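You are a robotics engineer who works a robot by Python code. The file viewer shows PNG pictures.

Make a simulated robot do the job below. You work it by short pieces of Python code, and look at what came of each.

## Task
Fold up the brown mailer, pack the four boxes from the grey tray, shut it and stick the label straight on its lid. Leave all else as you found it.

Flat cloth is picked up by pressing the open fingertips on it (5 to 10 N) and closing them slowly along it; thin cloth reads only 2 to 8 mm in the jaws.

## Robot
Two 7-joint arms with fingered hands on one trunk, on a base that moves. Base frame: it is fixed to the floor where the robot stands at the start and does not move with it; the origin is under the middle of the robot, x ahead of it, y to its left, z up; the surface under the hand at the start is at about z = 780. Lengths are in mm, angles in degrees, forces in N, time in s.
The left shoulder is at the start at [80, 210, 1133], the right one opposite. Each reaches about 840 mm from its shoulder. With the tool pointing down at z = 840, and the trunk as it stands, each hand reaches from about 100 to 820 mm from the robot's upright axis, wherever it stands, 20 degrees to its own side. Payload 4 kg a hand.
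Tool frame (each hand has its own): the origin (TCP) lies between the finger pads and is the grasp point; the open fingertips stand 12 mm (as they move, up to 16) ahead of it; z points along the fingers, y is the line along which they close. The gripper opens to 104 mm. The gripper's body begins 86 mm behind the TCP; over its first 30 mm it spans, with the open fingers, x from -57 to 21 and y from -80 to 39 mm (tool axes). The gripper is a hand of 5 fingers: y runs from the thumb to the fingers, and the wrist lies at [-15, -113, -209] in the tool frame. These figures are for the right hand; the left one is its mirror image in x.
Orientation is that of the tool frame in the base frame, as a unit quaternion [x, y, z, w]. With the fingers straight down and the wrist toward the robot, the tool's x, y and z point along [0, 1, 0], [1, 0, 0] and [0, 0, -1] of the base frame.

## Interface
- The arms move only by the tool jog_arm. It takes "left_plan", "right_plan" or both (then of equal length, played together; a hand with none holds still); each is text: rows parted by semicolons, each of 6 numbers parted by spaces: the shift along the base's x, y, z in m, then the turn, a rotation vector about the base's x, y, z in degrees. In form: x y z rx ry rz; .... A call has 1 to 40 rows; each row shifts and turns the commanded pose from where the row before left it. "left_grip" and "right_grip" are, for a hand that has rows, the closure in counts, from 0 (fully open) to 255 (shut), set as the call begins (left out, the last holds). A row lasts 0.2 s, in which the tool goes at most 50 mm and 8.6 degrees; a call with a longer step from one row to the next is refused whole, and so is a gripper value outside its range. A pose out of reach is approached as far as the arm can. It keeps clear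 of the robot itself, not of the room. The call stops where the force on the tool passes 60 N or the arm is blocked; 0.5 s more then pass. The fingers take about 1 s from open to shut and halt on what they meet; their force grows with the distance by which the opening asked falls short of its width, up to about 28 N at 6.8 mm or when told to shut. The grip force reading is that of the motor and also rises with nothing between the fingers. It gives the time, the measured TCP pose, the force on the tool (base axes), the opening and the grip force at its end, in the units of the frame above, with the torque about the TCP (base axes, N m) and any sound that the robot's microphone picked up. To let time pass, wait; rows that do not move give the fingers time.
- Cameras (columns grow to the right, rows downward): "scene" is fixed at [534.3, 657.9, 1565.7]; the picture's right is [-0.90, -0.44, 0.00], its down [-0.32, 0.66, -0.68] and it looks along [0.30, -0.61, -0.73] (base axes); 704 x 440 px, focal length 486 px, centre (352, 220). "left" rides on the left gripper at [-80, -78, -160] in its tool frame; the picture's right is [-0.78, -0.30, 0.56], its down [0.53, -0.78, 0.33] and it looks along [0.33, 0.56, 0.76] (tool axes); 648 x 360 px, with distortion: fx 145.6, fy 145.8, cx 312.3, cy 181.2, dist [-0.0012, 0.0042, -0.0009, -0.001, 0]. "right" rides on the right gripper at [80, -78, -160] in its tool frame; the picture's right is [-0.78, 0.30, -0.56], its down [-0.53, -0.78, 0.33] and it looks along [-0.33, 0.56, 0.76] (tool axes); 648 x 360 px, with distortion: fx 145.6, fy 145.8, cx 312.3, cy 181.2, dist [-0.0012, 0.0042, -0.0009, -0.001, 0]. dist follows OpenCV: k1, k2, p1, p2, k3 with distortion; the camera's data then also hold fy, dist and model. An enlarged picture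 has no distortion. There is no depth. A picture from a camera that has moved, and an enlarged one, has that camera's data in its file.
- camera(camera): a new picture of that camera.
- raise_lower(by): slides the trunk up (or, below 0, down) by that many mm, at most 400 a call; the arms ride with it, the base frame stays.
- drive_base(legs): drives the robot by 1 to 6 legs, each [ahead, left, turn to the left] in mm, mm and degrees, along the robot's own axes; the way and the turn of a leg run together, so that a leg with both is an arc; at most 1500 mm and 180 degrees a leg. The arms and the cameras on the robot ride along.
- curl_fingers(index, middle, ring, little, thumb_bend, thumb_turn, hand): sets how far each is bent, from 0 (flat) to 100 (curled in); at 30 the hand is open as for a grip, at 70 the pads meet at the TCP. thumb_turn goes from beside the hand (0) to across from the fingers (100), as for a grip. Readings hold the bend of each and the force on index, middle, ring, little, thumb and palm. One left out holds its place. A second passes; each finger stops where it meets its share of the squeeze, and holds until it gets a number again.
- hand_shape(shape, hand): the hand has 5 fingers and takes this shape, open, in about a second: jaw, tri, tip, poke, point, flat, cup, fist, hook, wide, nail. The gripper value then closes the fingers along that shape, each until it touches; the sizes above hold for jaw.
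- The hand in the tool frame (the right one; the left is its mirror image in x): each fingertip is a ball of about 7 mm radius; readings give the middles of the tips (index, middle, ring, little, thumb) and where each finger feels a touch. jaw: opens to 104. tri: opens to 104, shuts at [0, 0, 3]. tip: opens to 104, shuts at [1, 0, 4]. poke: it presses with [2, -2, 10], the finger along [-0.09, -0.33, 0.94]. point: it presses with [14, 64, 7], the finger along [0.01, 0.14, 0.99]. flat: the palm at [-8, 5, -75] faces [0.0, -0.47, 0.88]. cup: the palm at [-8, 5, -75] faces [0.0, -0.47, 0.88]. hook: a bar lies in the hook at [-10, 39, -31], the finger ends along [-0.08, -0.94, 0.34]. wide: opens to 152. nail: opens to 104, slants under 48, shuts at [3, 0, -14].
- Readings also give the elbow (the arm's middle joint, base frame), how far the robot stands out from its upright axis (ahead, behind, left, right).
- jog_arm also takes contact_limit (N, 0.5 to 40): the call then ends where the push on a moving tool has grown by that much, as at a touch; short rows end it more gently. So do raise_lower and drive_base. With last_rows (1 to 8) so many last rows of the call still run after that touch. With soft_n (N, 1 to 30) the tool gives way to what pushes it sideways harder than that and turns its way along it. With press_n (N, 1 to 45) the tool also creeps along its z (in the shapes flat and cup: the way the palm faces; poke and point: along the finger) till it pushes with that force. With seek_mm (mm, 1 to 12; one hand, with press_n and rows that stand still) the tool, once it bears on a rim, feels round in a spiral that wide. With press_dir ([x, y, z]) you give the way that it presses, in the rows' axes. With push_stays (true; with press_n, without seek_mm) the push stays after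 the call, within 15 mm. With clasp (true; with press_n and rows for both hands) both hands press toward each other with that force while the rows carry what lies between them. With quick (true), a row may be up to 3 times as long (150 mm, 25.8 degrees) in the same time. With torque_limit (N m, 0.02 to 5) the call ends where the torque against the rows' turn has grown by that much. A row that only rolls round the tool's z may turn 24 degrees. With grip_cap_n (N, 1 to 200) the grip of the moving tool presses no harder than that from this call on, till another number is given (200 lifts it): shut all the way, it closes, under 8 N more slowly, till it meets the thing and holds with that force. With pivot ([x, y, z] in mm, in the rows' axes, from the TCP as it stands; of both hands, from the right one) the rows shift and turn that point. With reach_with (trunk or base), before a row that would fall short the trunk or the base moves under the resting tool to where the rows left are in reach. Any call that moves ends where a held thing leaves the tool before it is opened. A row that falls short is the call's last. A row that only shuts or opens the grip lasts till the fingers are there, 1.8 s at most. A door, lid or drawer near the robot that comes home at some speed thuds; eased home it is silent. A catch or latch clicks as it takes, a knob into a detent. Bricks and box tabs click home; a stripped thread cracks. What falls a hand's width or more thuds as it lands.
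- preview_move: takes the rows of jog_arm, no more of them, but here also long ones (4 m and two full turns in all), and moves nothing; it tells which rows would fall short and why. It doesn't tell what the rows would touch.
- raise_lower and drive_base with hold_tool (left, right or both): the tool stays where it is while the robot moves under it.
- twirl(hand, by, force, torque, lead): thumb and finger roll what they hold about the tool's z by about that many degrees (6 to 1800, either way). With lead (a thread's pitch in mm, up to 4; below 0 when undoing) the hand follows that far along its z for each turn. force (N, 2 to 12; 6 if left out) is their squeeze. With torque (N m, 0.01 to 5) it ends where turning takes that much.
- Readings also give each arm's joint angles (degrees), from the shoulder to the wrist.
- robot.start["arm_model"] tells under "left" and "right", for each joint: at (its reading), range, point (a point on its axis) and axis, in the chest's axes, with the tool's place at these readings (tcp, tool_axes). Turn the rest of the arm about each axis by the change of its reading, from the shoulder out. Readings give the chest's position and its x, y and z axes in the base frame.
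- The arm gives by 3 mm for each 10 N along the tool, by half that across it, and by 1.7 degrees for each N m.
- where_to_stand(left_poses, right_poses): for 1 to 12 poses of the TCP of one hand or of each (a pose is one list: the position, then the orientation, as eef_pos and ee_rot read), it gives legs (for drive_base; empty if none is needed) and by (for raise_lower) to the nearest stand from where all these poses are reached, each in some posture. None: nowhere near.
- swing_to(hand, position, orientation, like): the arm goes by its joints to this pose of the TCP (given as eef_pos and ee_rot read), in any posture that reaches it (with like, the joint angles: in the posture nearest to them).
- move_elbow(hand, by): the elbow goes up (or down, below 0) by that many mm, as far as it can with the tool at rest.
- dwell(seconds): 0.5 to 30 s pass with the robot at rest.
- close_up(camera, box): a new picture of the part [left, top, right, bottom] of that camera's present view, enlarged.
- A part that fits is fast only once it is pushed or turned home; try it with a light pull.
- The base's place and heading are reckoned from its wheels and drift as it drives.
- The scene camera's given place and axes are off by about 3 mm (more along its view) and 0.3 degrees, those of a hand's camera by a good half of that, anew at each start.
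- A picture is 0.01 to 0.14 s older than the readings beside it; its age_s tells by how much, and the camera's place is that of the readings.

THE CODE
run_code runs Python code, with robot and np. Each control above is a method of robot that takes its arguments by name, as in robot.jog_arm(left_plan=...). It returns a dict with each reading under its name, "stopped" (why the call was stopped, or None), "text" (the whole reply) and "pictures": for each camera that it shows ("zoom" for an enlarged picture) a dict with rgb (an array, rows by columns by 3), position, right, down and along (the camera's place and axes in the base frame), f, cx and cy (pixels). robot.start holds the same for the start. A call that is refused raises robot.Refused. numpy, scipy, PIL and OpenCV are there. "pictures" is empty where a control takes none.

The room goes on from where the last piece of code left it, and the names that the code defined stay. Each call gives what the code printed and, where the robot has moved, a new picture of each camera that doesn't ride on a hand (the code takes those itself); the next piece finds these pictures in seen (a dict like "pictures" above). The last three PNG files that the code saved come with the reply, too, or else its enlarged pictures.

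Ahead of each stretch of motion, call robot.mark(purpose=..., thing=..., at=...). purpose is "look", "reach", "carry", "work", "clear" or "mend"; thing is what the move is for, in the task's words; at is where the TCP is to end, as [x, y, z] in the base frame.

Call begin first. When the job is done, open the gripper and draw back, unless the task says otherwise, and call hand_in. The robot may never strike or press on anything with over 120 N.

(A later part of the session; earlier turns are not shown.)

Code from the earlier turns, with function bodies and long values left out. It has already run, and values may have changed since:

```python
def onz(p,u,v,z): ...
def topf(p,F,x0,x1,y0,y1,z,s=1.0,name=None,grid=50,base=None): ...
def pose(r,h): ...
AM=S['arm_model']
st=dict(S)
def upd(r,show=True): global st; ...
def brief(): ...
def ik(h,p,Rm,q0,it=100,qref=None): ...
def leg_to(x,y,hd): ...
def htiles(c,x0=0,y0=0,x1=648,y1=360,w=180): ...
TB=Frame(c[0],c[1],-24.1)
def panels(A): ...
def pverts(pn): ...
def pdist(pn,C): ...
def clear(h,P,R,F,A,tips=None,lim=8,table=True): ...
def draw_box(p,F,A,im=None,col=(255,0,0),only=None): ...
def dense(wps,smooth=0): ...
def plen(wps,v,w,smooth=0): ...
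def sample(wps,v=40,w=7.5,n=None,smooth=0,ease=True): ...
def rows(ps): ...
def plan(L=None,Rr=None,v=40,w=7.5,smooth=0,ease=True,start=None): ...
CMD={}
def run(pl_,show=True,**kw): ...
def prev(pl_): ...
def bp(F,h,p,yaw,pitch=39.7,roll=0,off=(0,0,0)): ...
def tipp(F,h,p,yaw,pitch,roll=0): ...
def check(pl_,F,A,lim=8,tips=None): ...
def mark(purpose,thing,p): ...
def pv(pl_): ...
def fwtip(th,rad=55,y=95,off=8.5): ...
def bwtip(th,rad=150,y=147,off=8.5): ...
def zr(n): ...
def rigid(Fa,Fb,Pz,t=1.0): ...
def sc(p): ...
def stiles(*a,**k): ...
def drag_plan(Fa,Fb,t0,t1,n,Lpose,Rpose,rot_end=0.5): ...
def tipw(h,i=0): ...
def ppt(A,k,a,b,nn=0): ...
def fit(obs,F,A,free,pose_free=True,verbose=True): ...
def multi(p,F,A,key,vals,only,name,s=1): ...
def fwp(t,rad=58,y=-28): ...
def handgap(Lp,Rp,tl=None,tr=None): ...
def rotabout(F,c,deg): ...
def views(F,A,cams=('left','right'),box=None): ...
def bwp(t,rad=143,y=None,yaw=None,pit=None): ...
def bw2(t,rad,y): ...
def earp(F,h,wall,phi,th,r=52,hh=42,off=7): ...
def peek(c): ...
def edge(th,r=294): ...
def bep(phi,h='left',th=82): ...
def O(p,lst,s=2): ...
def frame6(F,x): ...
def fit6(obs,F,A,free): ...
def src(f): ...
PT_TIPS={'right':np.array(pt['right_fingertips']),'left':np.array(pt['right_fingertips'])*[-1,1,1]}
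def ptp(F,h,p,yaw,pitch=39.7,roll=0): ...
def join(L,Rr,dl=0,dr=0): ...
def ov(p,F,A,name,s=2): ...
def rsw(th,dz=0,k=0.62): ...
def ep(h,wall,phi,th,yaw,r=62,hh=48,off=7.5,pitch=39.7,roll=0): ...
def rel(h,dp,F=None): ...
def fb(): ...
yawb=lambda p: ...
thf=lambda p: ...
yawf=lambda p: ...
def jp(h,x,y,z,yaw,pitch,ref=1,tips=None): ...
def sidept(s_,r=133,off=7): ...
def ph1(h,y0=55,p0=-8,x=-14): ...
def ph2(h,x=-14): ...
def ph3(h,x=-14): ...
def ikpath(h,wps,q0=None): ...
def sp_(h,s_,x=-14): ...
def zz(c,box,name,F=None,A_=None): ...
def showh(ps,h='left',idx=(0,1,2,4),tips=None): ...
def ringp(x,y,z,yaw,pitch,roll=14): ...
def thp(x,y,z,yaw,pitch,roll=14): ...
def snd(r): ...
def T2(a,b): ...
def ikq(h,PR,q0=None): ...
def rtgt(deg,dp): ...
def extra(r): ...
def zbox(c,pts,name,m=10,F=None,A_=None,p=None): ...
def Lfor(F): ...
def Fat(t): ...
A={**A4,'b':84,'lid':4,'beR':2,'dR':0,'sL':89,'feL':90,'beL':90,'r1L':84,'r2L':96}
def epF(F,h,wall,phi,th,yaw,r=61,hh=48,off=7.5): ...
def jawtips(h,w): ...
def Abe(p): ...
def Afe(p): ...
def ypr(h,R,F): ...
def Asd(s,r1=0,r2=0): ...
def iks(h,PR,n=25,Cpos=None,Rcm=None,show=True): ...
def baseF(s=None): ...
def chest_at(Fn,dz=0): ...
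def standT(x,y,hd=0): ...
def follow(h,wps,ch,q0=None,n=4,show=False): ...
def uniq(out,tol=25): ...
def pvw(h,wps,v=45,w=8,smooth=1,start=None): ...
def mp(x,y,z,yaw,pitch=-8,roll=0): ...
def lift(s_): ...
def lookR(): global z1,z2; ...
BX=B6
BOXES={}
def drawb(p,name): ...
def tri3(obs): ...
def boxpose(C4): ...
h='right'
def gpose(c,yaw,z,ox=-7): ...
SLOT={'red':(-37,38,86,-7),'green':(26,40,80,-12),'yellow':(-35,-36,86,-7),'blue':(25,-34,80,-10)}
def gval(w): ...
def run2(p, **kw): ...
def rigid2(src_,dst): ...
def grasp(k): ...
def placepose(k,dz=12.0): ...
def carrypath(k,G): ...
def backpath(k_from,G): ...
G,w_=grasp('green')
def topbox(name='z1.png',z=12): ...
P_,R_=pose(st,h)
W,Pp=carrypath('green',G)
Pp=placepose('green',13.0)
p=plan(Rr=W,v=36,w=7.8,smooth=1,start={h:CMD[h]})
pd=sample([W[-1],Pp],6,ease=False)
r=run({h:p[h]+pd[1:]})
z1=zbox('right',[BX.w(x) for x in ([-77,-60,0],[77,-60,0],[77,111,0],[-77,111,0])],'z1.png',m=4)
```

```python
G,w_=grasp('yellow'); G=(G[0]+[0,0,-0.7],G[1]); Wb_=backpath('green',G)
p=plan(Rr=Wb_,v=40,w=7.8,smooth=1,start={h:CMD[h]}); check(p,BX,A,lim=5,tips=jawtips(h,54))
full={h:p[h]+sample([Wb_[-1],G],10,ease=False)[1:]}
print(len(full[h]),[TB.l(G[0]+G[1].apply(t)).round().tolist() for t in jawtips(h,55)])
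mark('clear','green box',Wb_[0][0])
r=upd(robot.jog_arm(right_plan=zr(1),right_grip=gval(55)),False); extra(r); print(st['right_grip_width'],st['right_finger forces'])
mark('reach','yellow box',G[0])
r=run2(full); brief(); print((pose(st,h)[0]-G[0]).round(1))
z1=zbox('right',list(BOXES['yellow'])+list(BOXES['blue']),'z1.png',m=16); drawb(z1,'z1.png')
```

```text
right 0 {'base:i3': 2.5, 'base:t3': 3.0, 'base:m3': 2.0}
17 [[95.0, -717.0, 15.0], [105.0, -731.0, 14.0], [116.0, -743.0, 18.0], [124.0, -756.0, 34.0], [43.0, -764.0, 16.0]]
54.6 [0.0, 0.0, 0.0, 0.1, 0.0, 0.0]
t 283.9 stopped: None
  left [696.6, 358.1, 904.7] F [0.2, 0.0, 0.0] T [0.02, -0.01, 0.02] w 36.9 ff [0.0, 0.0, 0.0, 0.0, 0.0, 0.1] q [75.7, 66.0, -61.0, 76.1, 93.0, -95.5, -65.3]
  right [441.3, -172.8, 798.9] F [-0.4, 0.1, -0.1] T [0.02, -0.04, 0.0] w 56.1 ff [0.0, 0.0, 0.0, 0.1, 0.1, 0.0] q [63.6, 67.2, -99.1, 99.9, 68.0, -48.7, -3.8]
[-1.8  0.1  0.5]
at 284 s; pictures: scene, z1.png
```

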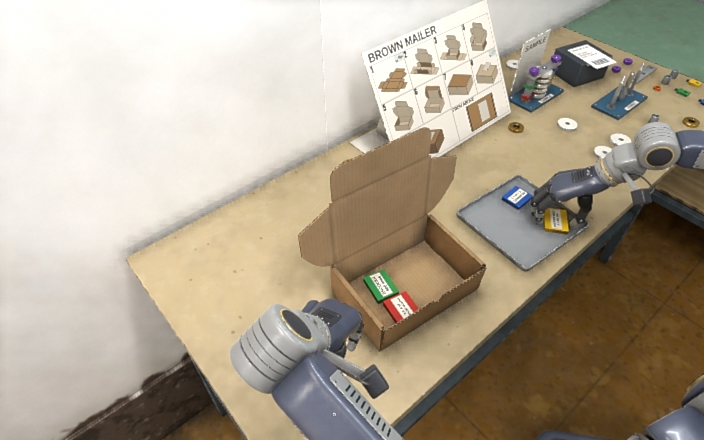

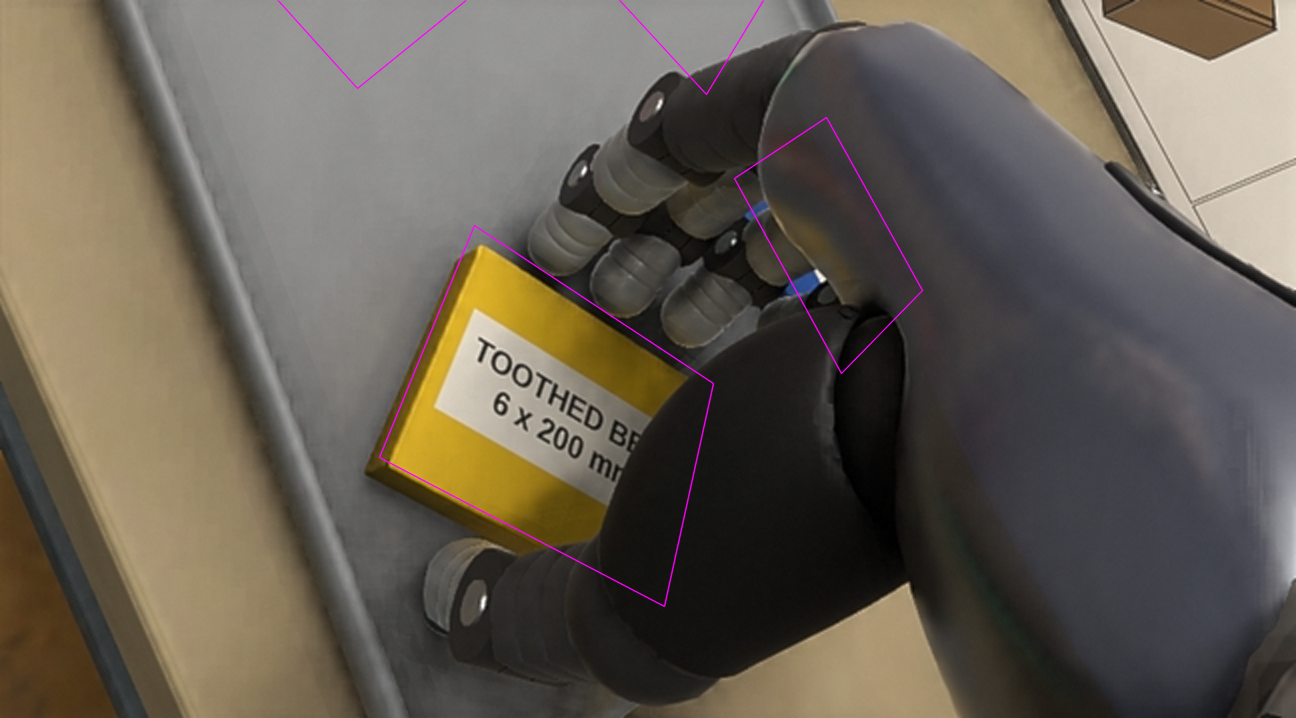

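```python
G=(CMD[h][0]+[0,0,-2.2],CMD[h][1])
r=run({h:[CMD[h],G]},False); extra(r)
r=upd(robot.jog_arm(right_plan=zr(1),right_grip=255,grip_cap_n=10)); extra(r)
ok=38<st['right_grip_width']<48 and st['right_finger forces'][4]>6
SLOT['yellow']=(-35,-39,86,-8)
W,Pp=carrypath('yellow',G); Pp=placepose('yellow',12.7)
p=plan(Rr=W,v=38,w=7.8,smooth=1,start={h:CMD[h]}); check(p,BX,A,lim=8,tips=jawtips(h,48))
if ok:
    mark('carry','yellow box',Pp[0])
    r=run({h:p[h]+sample([W[-1],Pp],6,ease=False)[1:]}); extra(r); fb()
z1=zbox('right',[BX.w(x) for x in ([-77,-90,0],[77,-90,0],[77,80,0],[-77,80,0])],'z1.png',m=4)
z2=zz('scene',[480,165,560,225],'z2.png')
```

```text
t 285.8 stopped: None
  left [696.6, 358.1, 904.7] F [0.7, 1.0, 0.2] T [-0.01, 0.01, 0.0] w 36.9 ff [0.1, 0.0, 0.0, 0.0, 0.1, 0.0] q [75.7, 66.0, -61.0, 76.1, 93.0, -95.5, -65.3]
  right [442.1, -172.1, 796.9] F [-0.4, -0.6, 0.7] T [0.01, 0.01, 0.02] w 40.6 ff [5.2, 2.6, 1.7, 0.0, 9.3, 0.1] q [63.5, 67.0, -99.2, 99.7, 67.8, -48.5, -3.9]
  !! right_touch: [[5.5, 21.8, 3.9], [-10.5, 22.6, 3.9], [-27.3, 21.3, 2.2], -, [0.5, -24.8, 3.5]]
right 0 {'table:i3': 5.7, 'table:t3': 6.2, 'table:m3': 5.2}
right err [-1.8  0.1 -1.3] [0.1 0.2 0.1]
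t 289.3 stopped: None
  left [696.8, 358.6, 904.5] F [0.7, 0.7, -1.0] T [0.01, -0.01, 0.02] w 36.9 ff [0.0, 0.0, 0.1, 0.0, 0.0, 0.0] q [75.8, 65.9, -61.0, 76.3, 93.0, -95.5, -65.2]
  right [617.4, 107.1, 794.9] F [0.8, 0.0, 0.6] T [0.02, -0.01, 0.03] w 41.2 ff [5.3, 2.7, 2.0, 0.1, 9.9, 0.0] q [-1.1, 69.8, -83.8, 56.3, 90.6, -51.9, -35.7]
  !! right_touch: [[5.1, 21.7, 3.5], [-11.5, 21.0, 4.2], [-27.2, 20.9, 1.5], -, [0.7, -25.8, 3.0]]
left F [ 0.3  1.  -1. ] T [ 0.01 -0.    0.02] tip [-94.5 193.4 119.2] tcp [-101.6  218.3  123. ]
right F [0.7 0.4 0.6] T [0.02 0.   0.03] tip [-47.9 -12.5   9. ] tcp [-44.6 -39.2  13.4]
at 289 s; pictures: scene, z1.png, z2.png
```

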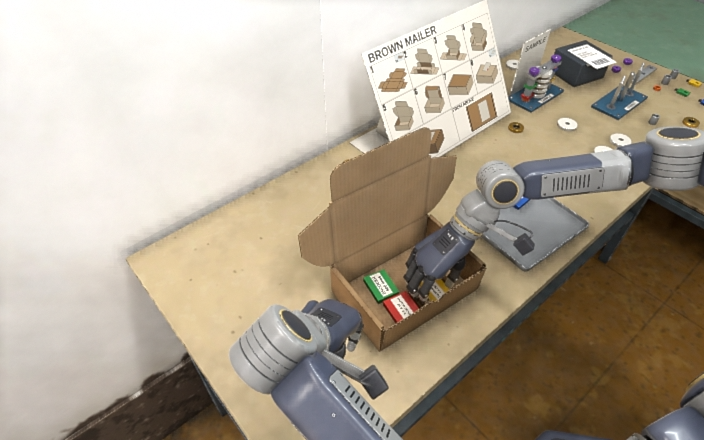

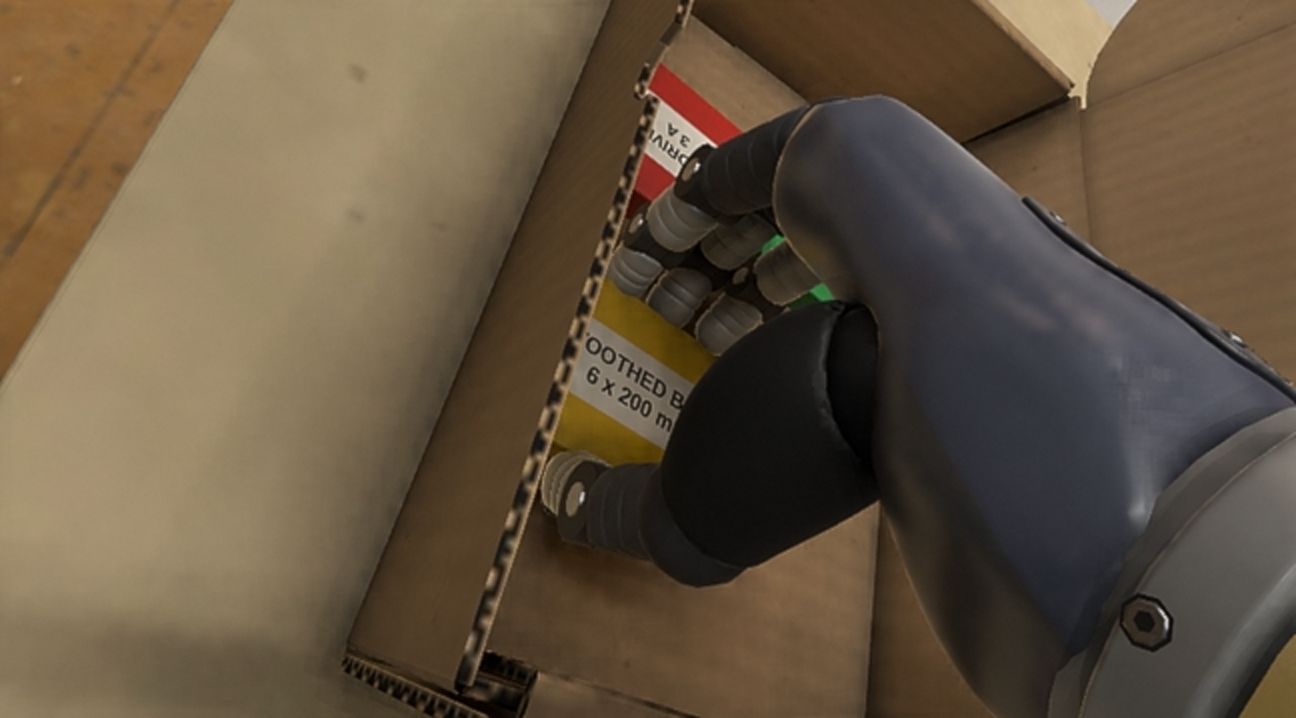

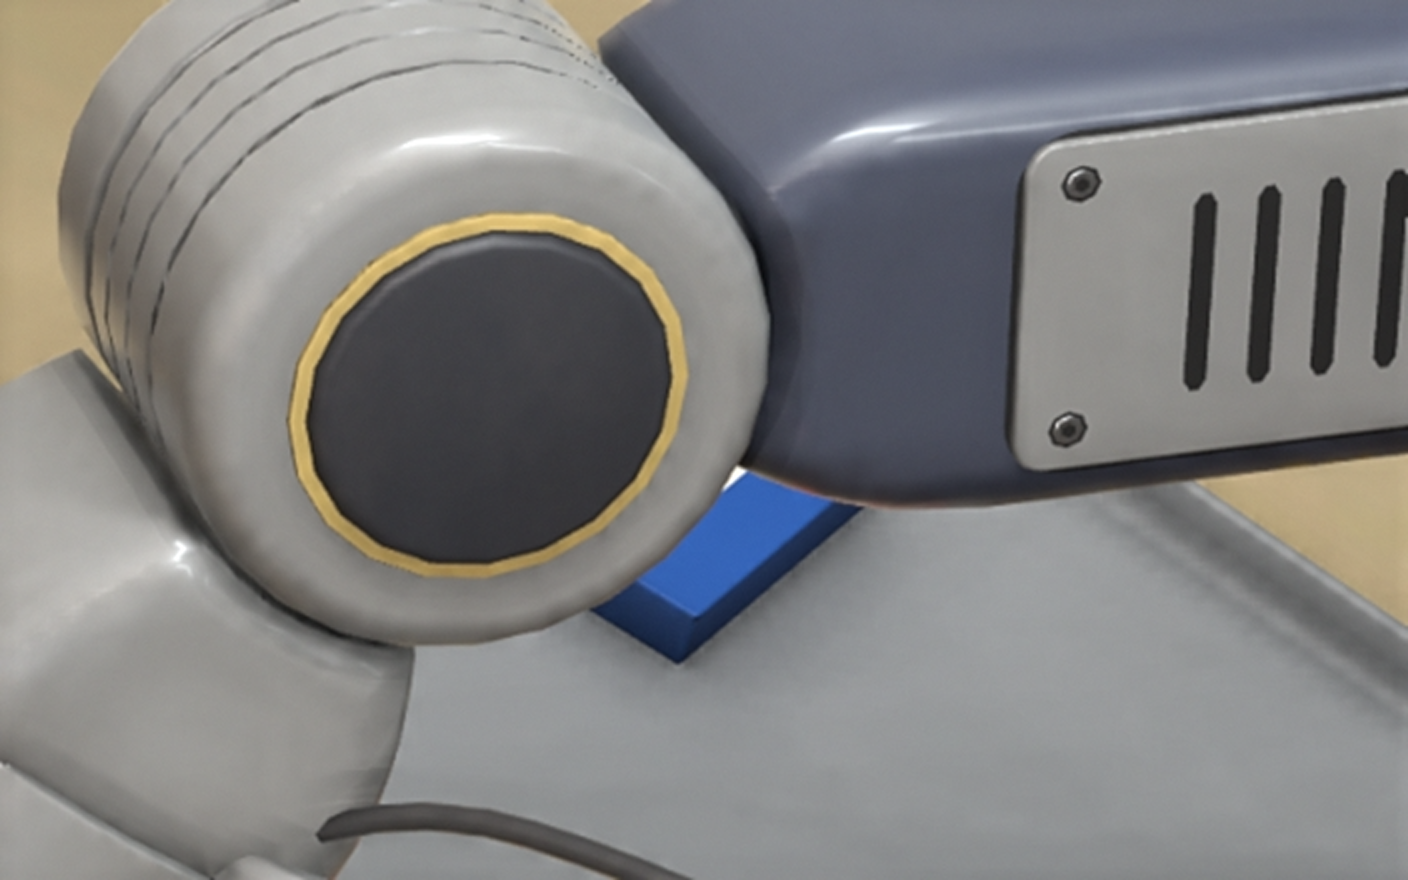

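```python
SLOT['blue']=(27,-37,85,-9)
G,w_=grasp('blue'); G=(G[0]+[0,0,-2.0],G[1]); Wb_=backpath('yellow',G)
p=plan(Rr=Wb_,v=40,w=7.8,smooth=1,start={h:CMD[h]}); check(p,BX,A,lim=5,tips=jawtips(h,52))
mark('clear','yellow box',Wb_[0][0])
r=upd(robot.jog_arm(right_plan=zr(1),right_grip=gval(51)),False); extra(r); print(st['right_grip_width'],st['right_finger forces'])
mark('reach','blue box',G[0])
r=run2(p); brief(); print((pose(st,h)[0]-G[0]).round(1))
z1=zbox('right',list(BOXES['blue'])+[TB.w([225,-700,14])],'z1.png',m=16); drawb(z1,'z1.png')
z2=zz('scene',[480,165,560,225],'z2.png')
```

```text
right 0 {'base:i3': 2.2, 'base:t3': 2.7, 'base:m3': 1.7}
51.5 [0.1, 0.1, 0.1, 0.0, 0.1, 0.0]
t 293.6 stopped: None
  left [696.5, 358.3, 904.8] F [-0.3, -0.1, -0.2] T [0.02, -0.04, 0.02] w 36.9 ff [0.1, 0.1, 0.0, 0.0, 0.0, 0.1] q [75.8, 65.9, -61.0, 76.1, 93.0, -95.5, -65.3]
  right [535.1, -206.3, 815.2] F [0.3, -0.4, 0.1] T [0.0, 0.02, 0.02] w 51.5 ff [0.1, 0.0, 0.0, 0.1, 0.0, 0.1] q [43.1, 72.9, -95.4, 87.3, 46.4, -56.2, 47.3]
[-2.5  1.7 18.1]
at 294 s; pictures: scene, z1.png, z2.png
```

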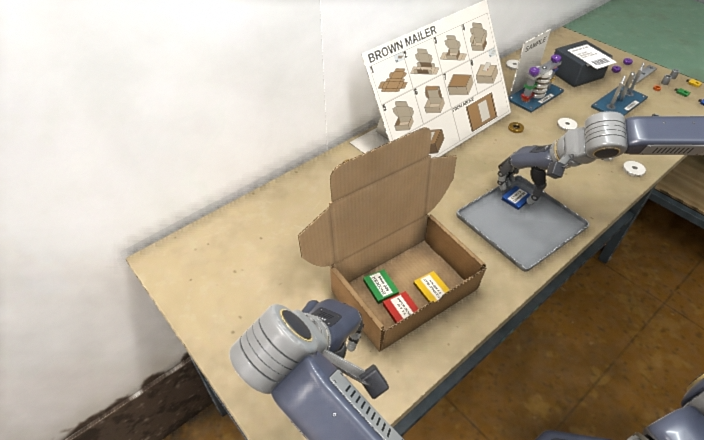

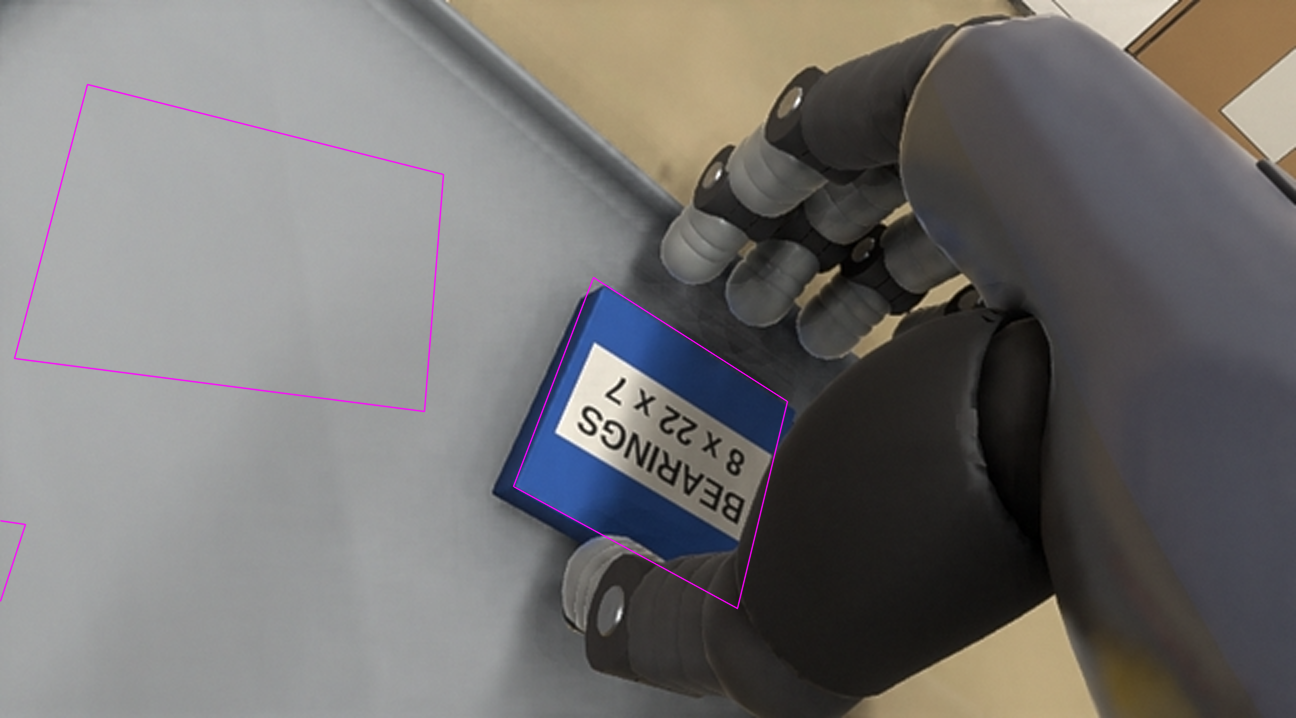

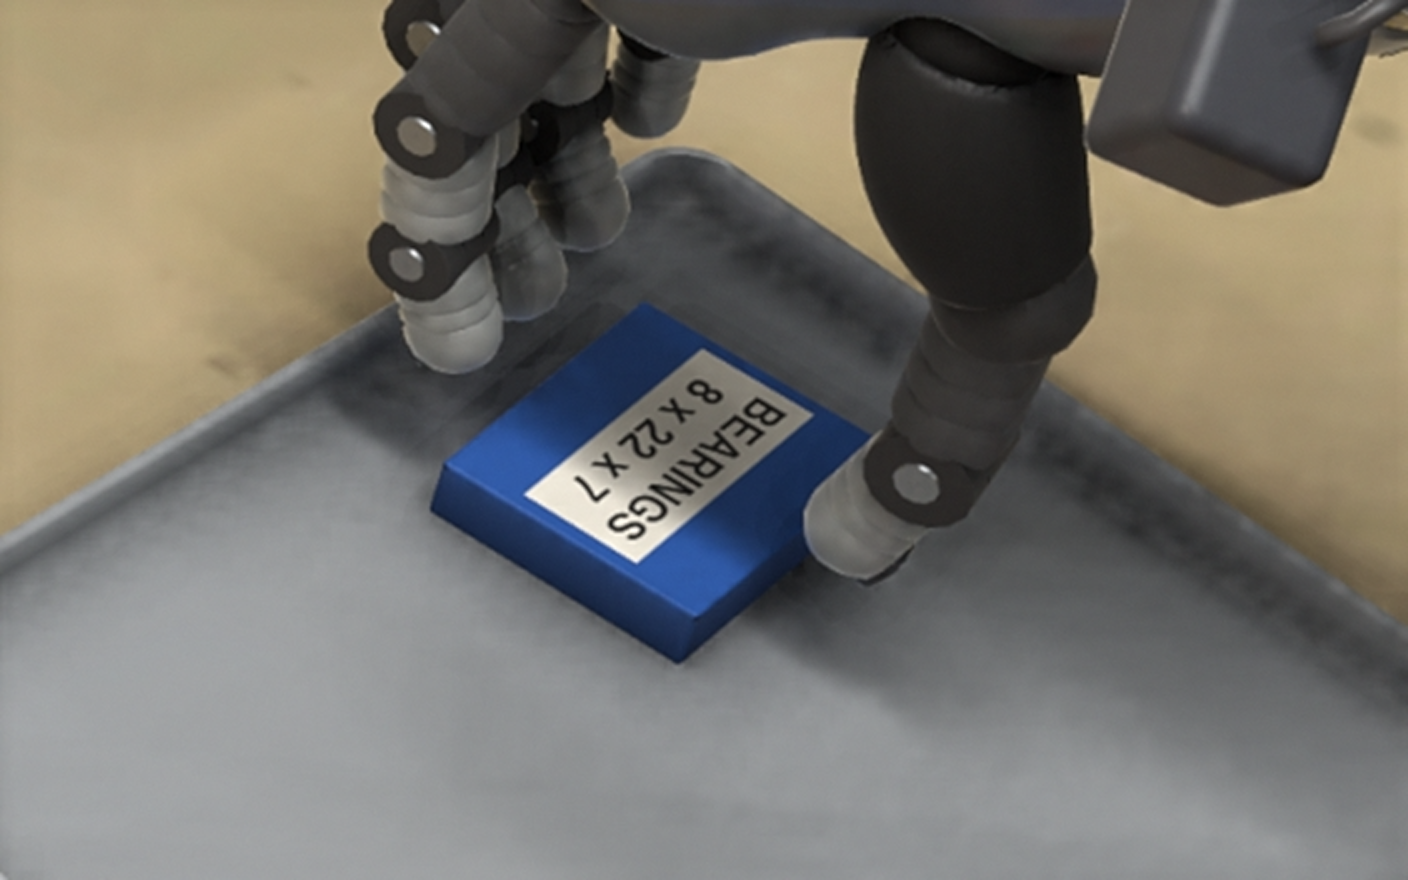

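```python
print([TB.l(onz(z1,u/2,v/2,794.5)).round(1) for u,v in((436,0),(672,203))],[TB.l(tipw(h,i)).round(1) for i in range(5)])
G=(G[0]+TB.wv([0.3,0,0.8]),G[1])
r=run({h:sample([CMD[h],G],8,ease=False)}); extra(r)
if st['right_contact_force'][2]<4:
    r=upd(robot.jog_arm(right_plan=zr(1),right_grip=255,grip_cap_n=10)); extra(r)
ps=topbox('z2.png',z=14)
z1=zbox('right',list(BOXES['blue']),'z1.png',m=16)
```

```text
[array([ 226.8, -660.9,   14.5]), array([ 221.9, -726.7,   14.5])] [array([ 201.3, -728.2,   30.9]), array([ 202.7, -744.6,   30.7]), array([ 202.4, -761.4,   35.1]), array([ 206.3, -775.9,   47.4]), array([ 134.1, -738.6,   32. ])]
right err [-0.2  1.6 -2.4] [-0.3  0.1 -0.1]
t 294.5 stopped: None
  left [696.7, 358.2, 904.7] F [0.0, 0.0, 0.7] T [-0.02, 0.0, 0.0] w 36.9 ff [0.1, 0.0, 0.1, 0.0, 0.0, 0.0] q [75.7, 66.2, -60.9, 76.2, 93.2, -95.7, -65.1]
  right [537.7, -206.5, 795.5] F [0.2, -0.1, 0.0] T [0.02, -0.01, 0.0] w 51.5 ff [0.1, 0.1, 0.1, 0.0, 0.0, 0.0] q [42.7, 71.8, -97.2, 86.0, 44.9, -54.2, 48.1]
t 295.8 stopped: None
  left [696.7, 358.3, 904.6] F [0.0, 0.7, 0.0] T [0.02, -0.01, 0.0] w 36.9 ff [0.0, 0.1, 0.0, 0.1, 0.1, 0.0] q [75.7, 66.2, -60.9, 76.2, 93.2, -95.7, -65.1]
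  right [537.6, -206.6, 795.6] F [0.7, 0.3, -0.1] T [0.0, -0.03, 0.0] w 41.1 ff [4.8, 2.4, 1.7, 0.0, 8.9, 0.0] q [42.7, 71.8, -97.2, 86.0, 44.9, -54.2, 48.1]
  !! right_touch: [[6.1, 22.6, 4.1], [-11.3, 21.0, 3.6], [-27.1, 20.9, 2.0], -, [0.3, -24.3, 2.9]]
at 296 s; pictures: scene, z2.png, z1.png
```

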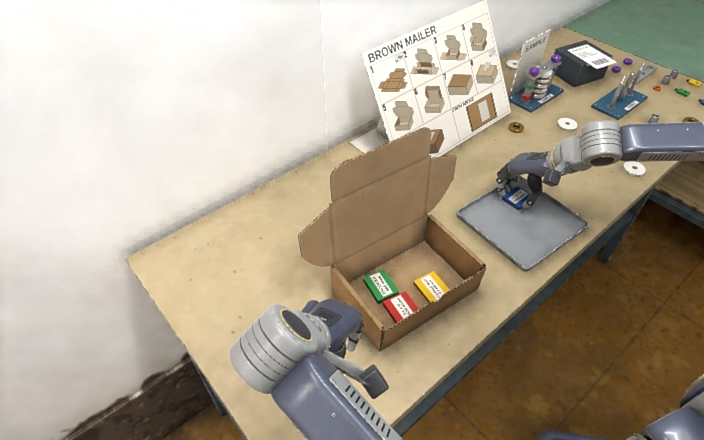

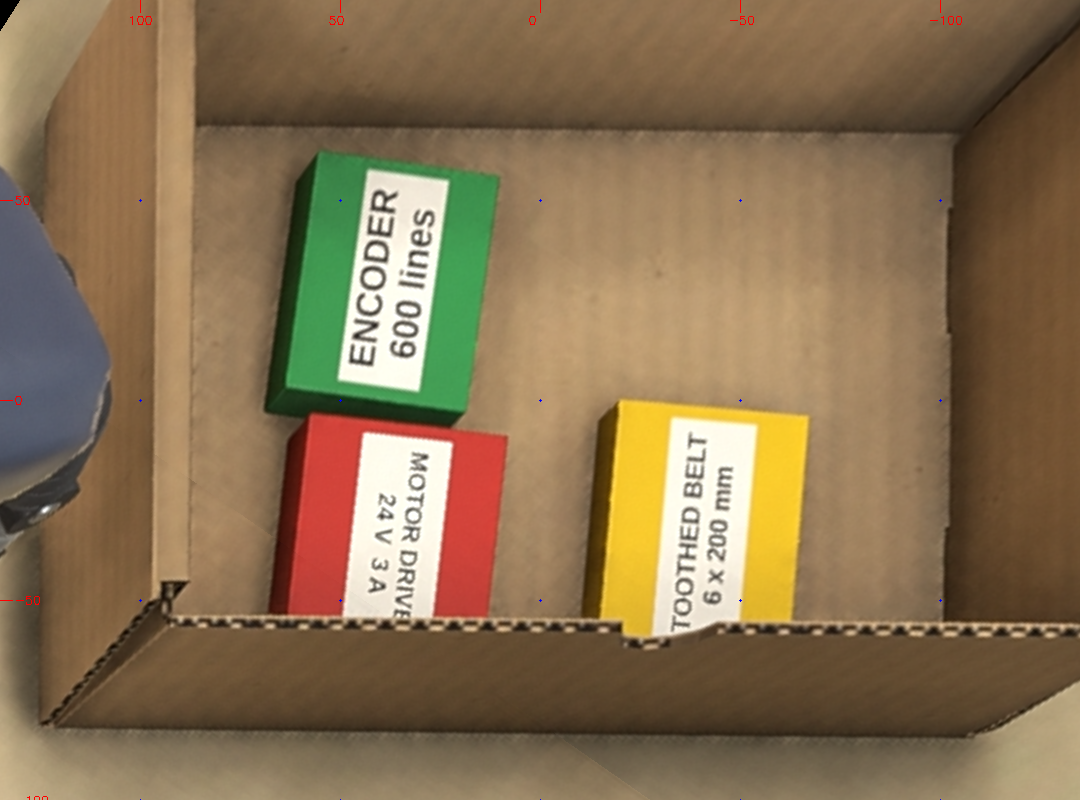

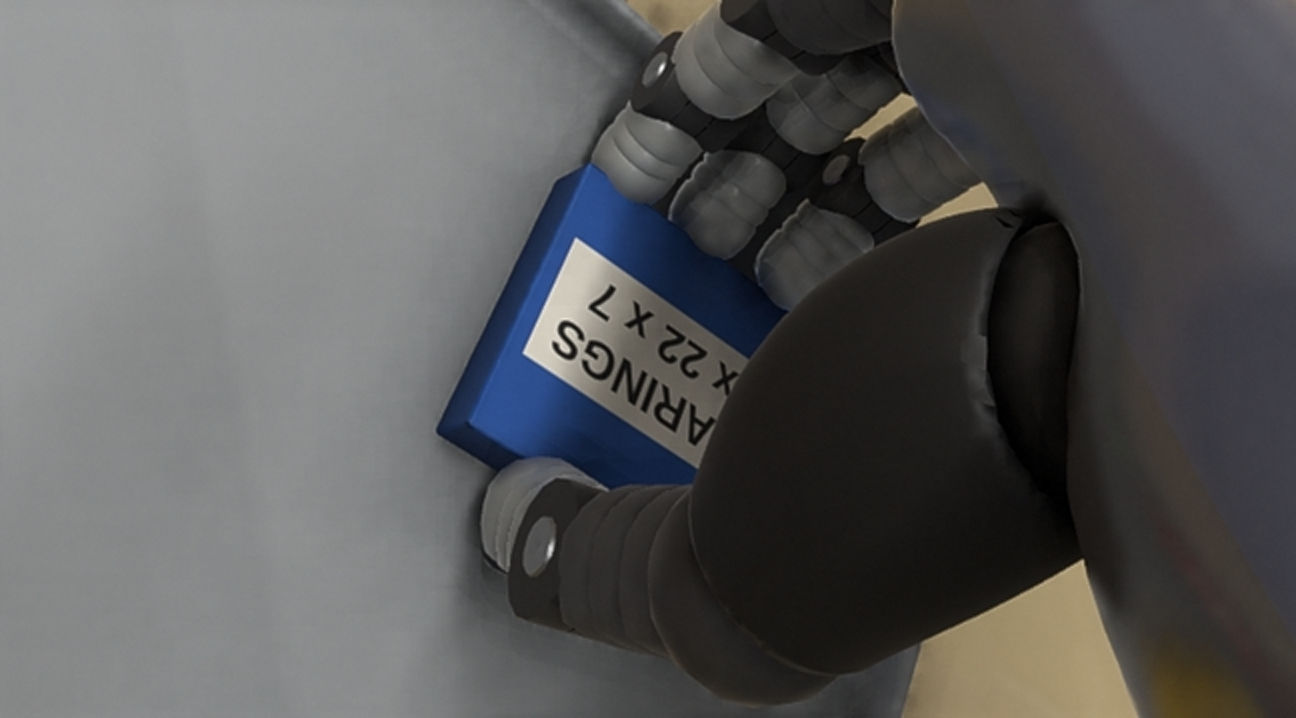

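```python
P_,R_=pose(st,'right')
print('blue in hand',[R_.inv().apply(onz(z1,u/2,v/2,797.)-P_).round(1) for u,v in((590,165),(468,421))])
SH={h_:BX.l(np.array(st['chest position'])+np.array(st['chest axes']).T@np.array(AM[h_]['point'][1])) for h_ in('left','right')}; print(SH)
def wristd(h_,w): return round(float(np.linalg.norm(BX.l(w[0]+w[1].apply([15 if h_=='left' else -15,-113,-209]))-SH[h_])))
def flap(h_,phi,u,v,yaw,pitch,A_=None,off=7.5,roll=0):
    k='dL' if h_=='left' else 'dR'; return ptp(BX,h_,ppt({**(A_ or A),k:phi},k,u,v,-off),yaw,pitch,roll)
Rhold=gpose(BX.w([27,-39,0]),BX.deg+85,BX.o[2]+14,-11); TR=jawtips('right',52)
print('R hold',{a:b for a,b in clear('right',*Rhold,BX,A,TR,lim=14,table=False).items() if not a.startswith('base')})
phs=[4,25,50,75,100,125,145,162]
WLf=[flap('left',p_,np.interp(p_,[4,162],[53,50]),np.interp(p_,[4,45,125],[113,110,64]),np.interp(p_,[4,80,162],[-48,-52,-28]),np.interp(p_,[4,45,125,162],[40,38,20,15])) for p_ in phs]
for p_,w in zip(phs,WLf): print(p_,BX.l(w[0]+w[1].apply(PT_TIPS['left'][0])).round(),clear('left',*w,BX,{**A,'dL':p_},PT_TIPS['left'],lim=8),handgap(w,Rhold,PT_TIPS['left'],TR)[0],wristd('left',w))
ikpath('left',WLf[::2]+WLf[-1:])
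WRf=[flap('right',p_,50,np.interp(p_,[4,162],[60,62]),np.interp(p_,[0,70,162],[92,70,28]),np.interp(p_,[0,162],[5,15])) for p_ in phs]
for p_,w in zip(phs,WRf): print(p_,BX.l(w[0]+w[1].apply(PT_TIPS['right'][0])).round(),clear('right',*w,BX,{**A,'dR':p_},PT_TIPS['right'],lim=8),wristd('right',w))
ikpath('right',WRf[::2]+WRf[-1:],q0=[10,65,-75,45,100,-65,-70])
```

```text
blue in hand [array([13. , 21.9, -1.5]), array([ 15.9, -22. ,  -1.5])]
{'left': array([-467.96710051,   10.61437923,  353.55322   ]), 'right': array([-459.83421082, -409.32362161,  353.64722   ])}
R hold {'b:l1': 8.6, 'b:l2': 8.8, 'b:l3': 9.3, 'lid:l1': 9.4, 'lid:l2': 13.9, 'lid:palm': 7.2, 'dR:wrist': 11.4}
4 [ 89. 161. 189.] {'dL:i3': -2.0, 'dL:i2': -1.0} 183 552
25 [ 70. 158. 188.] {'dL:i3': -1.6, 'dL:i2': -1.2} 175 537
50 [ 50. 147. 184.] {'dL:i3': -0.6, 'dL:i2': -1.1} 160 517
75 [ 37. 128. 170.] {'dL:i3': -0.5, 'dL:i2': 1.3} 136 498
100 [ 33. 106. 156.] {'dL:i3': -0.5, 'dL:i2': 3.8} 109 461
125 [ 38.  85. 141.] {'dL:i3': -0.5, 'dL:i2': 6.2} 84 426
145 [ 49.  71. 141.] {'dL:i3': -0.5, 'dL:i2': 7.2} 74 404
162 [ 62.  62. 141.] {'dL:i3': -0.5, 'dL:i2': 7.7} 70 390
[ 48.  84. -57.  39.  93. -87. -60.] 0.0 0.0 elbow T [ -96. -106.  313.] wrist T [190. -73. 400.]
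[ 57.  80. -60.  54.  98. -86. -58.] 0.0 0.0 elbow T [-135.  -80.  291.] wrist T [150. -70. 386.]
[ 65.  62. -56.  72.  92. -78. -53.] 0.0 0.0 elbow T [-185.  -89.  206.] wrist T [ 94. -87. 317.]
[ 63.  42. -46.  88.  71. -70. -41.] 0.0 0.0 elbow T [-212. -155.  122.] wrist T [  50. -142.  269.]
[ 58.  36. -40.  91.  63. -68. -38.] 0.0 0.0 elbow T [-214. -185.  103.] wrist T [  43. -164.  258.]
4 [  88. -158.  136.] {'dR:i3': -0.5, 'dR:i2': -0.8} 598
25 [  70. -156.  137.] {'dR:i3': -0.5, 'dR:i2': 1.9} 549
50 [  51. -145.  138.] {'dR:i3': -0.5, 'dR:i2': 4.7} 495
75 [  38. -128.  138.] {'dR:i3': -0.5, 'dR:i2': 6.7} 446
100 [  34. -106.  139.] {'dR:i3': -0.5, 'dR:i2': 7.7} 401
125 [ 39. -85. 139.] {'dR:i3': -0.5} 380
145 [ 49. -71. 139.] {'dR:i3': -0.5} 380
162 [ 62. -62. 139.] {'dR:i3': -0.5, 'dR:i2': 7.7} 391
[   3.   74.   -9.    4.   80.  -88. -102.] 0.0 0.0 elbow T [ -56. -781.  253.] wrist T [ 240. -813.  210.]
[ 17.  47. -32.  62.  85. -71. -67.] 0.0 0.0 elbow T [-146. -828.  139.] wrist T [ 139. -786.  225.]
[ 21.  36. -45.  89.  56. -54. -30.] 0.0 0.0 elbow T [-194. -825.  103.] wrist T [  47. -705.  240.]
[  6.  34. -44.  94.  14. -56.  12.] 0.0 0.0 elbow T [-185. -783.   98.] wrist T [   4. -606.  252.]
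[ -2.  36. -42.  91.   2. -60.  24.] 0.0 0.0 elbow T [-173. -761.  103.] wrist T [   1. -570.  256.]
at 296 s; pictures: none, as the robot has not moved
```

```python
A['dL']=4; Ad={**A,'dL':85,'dR':85}
def tuckp(lid,tau,d,y,yaw,pitch=39.7,off=7,roll=0): return ptp(BX,'right',ppt({**Ad,'lid':lid,'tuck':tau},'tuck',d,y,-off),yaw,pitch,roll)
def supp(v,y,yaw=-15,pitch=-15,lid=3,off=7): return ptp(BX,'left',ppt({**Ad,'lid':lid},'lid',v,y,off),yaw,pitch)
for tau,v in ((3,136),(30,136),(60,126),(80,116),(95,112)):
    At={**Ad,'tuck':tau}; wr=tuckp(3,tau,61-tau*.1,30,45); wl=supp(v,25)
    print(tau,'R',BX.l(wr[0]+wr[1].apply(PT_TIPS['right'][0])).round(),clear('right',*wr,BX,At,PT_TIPS['right'],lim=8),wristd('right',wr),'| L',clear('left',*wl,BX,At,PT_TIPS['left'],lim=10),wristd('left',wl),handgap(wl,wr,PT_TIPS['left'],PT_TIPS['right'])[0])
ikpath('left',[supp(136,25),supp(112,25)],q0=[58,36,-40,91,63,-68,-38])
Wc=[]
for lid,tau,d,pitch in ((3,3,61,40),(3,50,56,40),(3,95,52,40),(25,95,50,38),(45,95,48,30),(65,96,46,22),(72,94,45,20)):
    At={**Ad,'lid':lid,'tuck':tau}; wr=tuckp(lid,tau,d,30,45,pitch); Wc.append(wr)
    print(lid,tau,BX.l(wr[0]+wr[1].apply(PT_TIPS['right'][0])).round(),'tucktip',ppt(At,'tuck',69,0).round(),clear('right',*wr,BX,At,PT_TIPS['right'],lim=8),wristd('right',wr))
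ikpath('right',Wc,q0=[-2,36,-42,91,2,-60,24])
res=[]
for y in (60,80,95):
  for z in (45,62):
    for yaw in (-95,-85,-75,-65):
      for pitch in (20,40,55):
        for roll in (-20,0,20):
            w=ptp(BX,'left',[76.7+z*np.cos(np.radians(85.5))+8,y,z],yaw,pitch,roll)
            if wristd('left',w)>600: continue
            c=clear('left',*w,BX,{**Ad,'lid':40,'tuck':95},PT_TIPS['left'],lim=3); c={k:v for k,v in c.items() if k not in('b:i3',)}
            if min(list(c.values())+[3])>-1: res.append((wristd('left',w),y,z,yaw,pitch,roll,c))
for x in sorted(res,key=lambda x:x[0])[:10]: print(x)
```

```text
3 R [ 92.  30. 287.] {'tuck:i3': -1.8, 'tuck:i2': 1.3} 555 | L {'lid:i3': -1.0, 'dL:l1': 5.6, 'dL:l2': 8.0, 'tuck:i3': 7.7} 353 57
30 R [ 65.  30. 280.] {'tuck:i3': -1.0, 'tuck:i2': 5.3} 532 | L {'lid:i3': -1.0, 'dL:l1': 5.6, 'dL:l2': 8.0, 'tuck:i3': 7.7} 353 42
60 R [ 43.  30. 261.] {'tuck:i3': -1.0} 510 | L {'lid:i3': -1.0, 'dL:l1': 3.5, 'dL:l2': 8.0} 358 27
80 R [ 36.  30. 243.] {'tuck:i3': -1.0} 500 | L {'lid:i3': -1.0, 'dL:l1': 3.1, 'dL:l2': 8.0, 'dL:palm': 9.5} 363 19
95 R [ 35.  30. 230.] {'tuck:i3': -1.0} 497 | L {'lid:i3': -1.0, 'dL:l1': 3.1, 'dL:l2': 8.0, 'dL:palm': 9.1, 'tuck:m1': 6.0, 'tuck:i1': 4.7, 'tuck:i2': 9.4, 'tuck:r1': 6.2, 'tuck:palm': 9.5} 365 10
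[ 43.  13. -27. 100.  66. -36. -53.] 0.0 0.0 elbow T [-266. -283.   59.] wrist T [   1. -241.  191.]
[ 39.  11. -21.  98.  71. -36. -61.] 0.0 0.0 elbow T [-274. -296.   57.] wrist T [   1. -241.  167.]
3 3 [ 92.  30. 287.] tucktip [ 85.   0. 295.] {'tuck:i3': -1.7, 'tuck:i2': 1.6} 556
3 50 [ 49.  30. 268.] tucktip [ 35.   0. 272.] {'tuck:i3': -1.0} 517
3 95 [ 34.  30. 230.] tucktip [ 18.   0. 222.] {'tuck:i3': -1.0} 498
25 95 [-18.  30. 201.] tucktip [-32.   0. 187.] {'tuck:i3': -1.0} 445
45 95 [-53.  30. 161.] tucktip [-63.   0. 141.] {'tuck:i3': -1.0} 390
65 96 [-73.  30. 111.] tucktip [-75.   0.  87.] {'tuck:i3': -1.0} 367
72 94 [-77.  30.  93.] tucktip [-78.   0.  68.] {'tuck:i3': -1.0, 'tuck:i2': 7.8} 367
[-19.  92. -44.  37.  49. -81.   3.] 0.0 0.0 elbow T [ -41. -681.  349.] wrist T [ 141. -494.  499.]
[-11.  90. -59.  54.  60. -80.  16.] 0.0 0.0 elbow T [ -35. -724.  347.] wrist T [  98. -490.  480.]
[ -8.  87. -64.  61.  61. -76.  21.] 0.0 0.0 elbow T [ -36. -740.  329.] wrist T [  83. -488.  441.]
[ -4.  83. -71.  77.  57. -75.  34.] 0.0 0.0 elbow T [ -39. -766.  314.] wrist T [  26. -487.  407.]
[  1.  71. -75.  92.  40. -70.  43.] 0.0 0.0 elbow T [ -56. -788.  255.] wrist T [ -30. -500.  339.]
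[  2.  48. -71.  97.  15. -64.  39.] 0.0 0.0 elbow T [-122. -787.  149.] wrist T [ -67. -513.  258.]
[ -0.  36. -64.  97.   7. -61.  31.] 0.0 0.0 elbow T [-167. -773.  108.] wrist T [ -75. -515.  232.]
(573, 95, 62, -65, 55, 0, {'b:i2': -0.6, 'lid:i3': -0.5, 'lid:i2': -0.6, 'lid:t3': 0.9, 'dL:t3': 0.9})
(582, 60, 62, -75, 55, 0, {'b:i2': -0.9, 'lid:i3': -0.7, 'lid:i2': -0.9, 'lid:t3': 0.9, 'lid:t2': 2.3})
(588, 80, 62, -75, 55, 0, {'b:i2': -0.9, 'lid:i3': -0.7, 'lid:i2': -0.9, 'lid:t3': 0.9, 'dL:t3': 1.4})
(588, 95, 62, -65, 55, 20, {'b:i2': 2.5, 'lid:i3': 2.0, 'lid:i2': 2.5, 'lid:t3': 1.2, 'dL:t3': 1.2})
(592, 95, 62, -65, 40, 20, {'b:i2': 0.7, 'lid:i3': 0.7, 'lid:i2': 0.7})
(593, 95, 62, -75, 55, 0, {'b:i2': -0.9, 'lid:i3': -0.7, 'lid:i2': -0.9})
(598, 60, 62, -75, 55, 20, {'b:i2': 2.5, 'lid:i3': 2.0, 'lid:i2': 2.5, 'lid:t3': 0.4, 'lid:t2': -0.1, 'dL:t2': 2.5})
at 296 s; pictures: none, as the robot has not moved
```

```python
h='right'
SLOT['blue']=(29.5,-40,86,-12)
W,Pp=carrypath('blue',CMD[h]); Pp=placepose('blue',11.8)
pR=plan(Rr=W,v=38,w=7.8,smooth=1,start={h:CMD[h]}); check(pR,BX,A,lim=6,tips=jawtips(h,45))
WLa=[ptp(BX,'left',[-10,205,205],-55),ptp(BX,'left',[75,180,228],-50),ptp(BX,'left',[103,165,214],-48),ptp(BX,'left',[103,162,190],-48)]
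pL=plan(L=WLa,v=25,w=5,smooth=1); check(pL,BX,A,lim=8,tips=PT_TIPS['left'])
pj=join(pL['left'],pR[h]+sample([W[-1],Pp],6,ease=False)[1:],2,0); print(len(pj[h]),len(pL['left']),pv(pj))
```

```text
18 13 every row is in reach
at 296 s; pictures: scene
```

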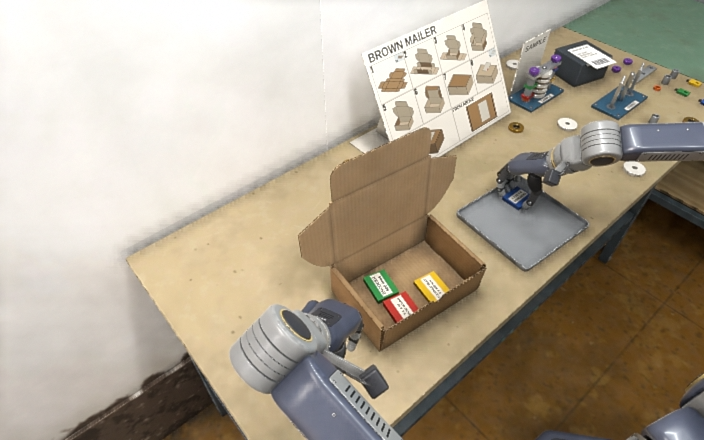

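```python
mark('carry','blue box',Pp[0])
r=upd(robot.hand_shape(shape='point',hand='left'),False); extra(r)
r=run(pj); extra(r); fb(); print(st['left_bend'])
V=views(BX,A,cams=('left',))
z1=zbox('right',[BX.w(x) for x in ([-77,-90,0],[77,-90,0],[77,80,0],[-77,80,0])],'z1.png',m=4)
```

```text
left err [ 0.7 -2.5 -0.1] [ 0.1  0.  -0.3]
right err [0.8 2.  3.4] [ 0.3 -0.7  0.2]
t 302.0 stopped: None
  left [847.1, 269.1, 971.2] F [0.2, 0.5, -0.4] T [0.01, 0.03, -0.02] w 0.0 ff [0.0, 0.0, 0.0, 0.1, 0.0, 0.1] q [45.1, 85.4, -56.5, 33.7, 92.2, -87.1, -62.8]
  right [672.0, 78.1, 798.7] F [-2.8, 1.1, 7.0] T [-0.02, -0.29, 0.0] w 40.0 ff [5.1, 2.3, 8.6, 0.0, 9.0, 0.0] q [-9.1, 72.1, -77.6, 35.4, 98.4, -55.5, -52.1]
  !! right_touch: [[7.2, 23.0, 4.5], [-10.5, 21.9, 3.8], [-26.4, 22.0, 4.5], -, [0.6, -22.8, 3.2]]
left F [-0.1  0.5 -0.4] T [-0.01  0.03 -0.02] tip [105.3 160.  190. ] tcp [ 73.3 215.9 189.7]
right F [-3.  -0.4  7. ] T [ 0.13 -0.26  0.  ] tip [12.8 -8.6 13.1] tcp [ 17.2 -37.   17.2]
[29.0, 100.0, 100.0, 100.0, 99.0, 87.0]
at 302 s; pictures: scene, left.png, z1.png
```

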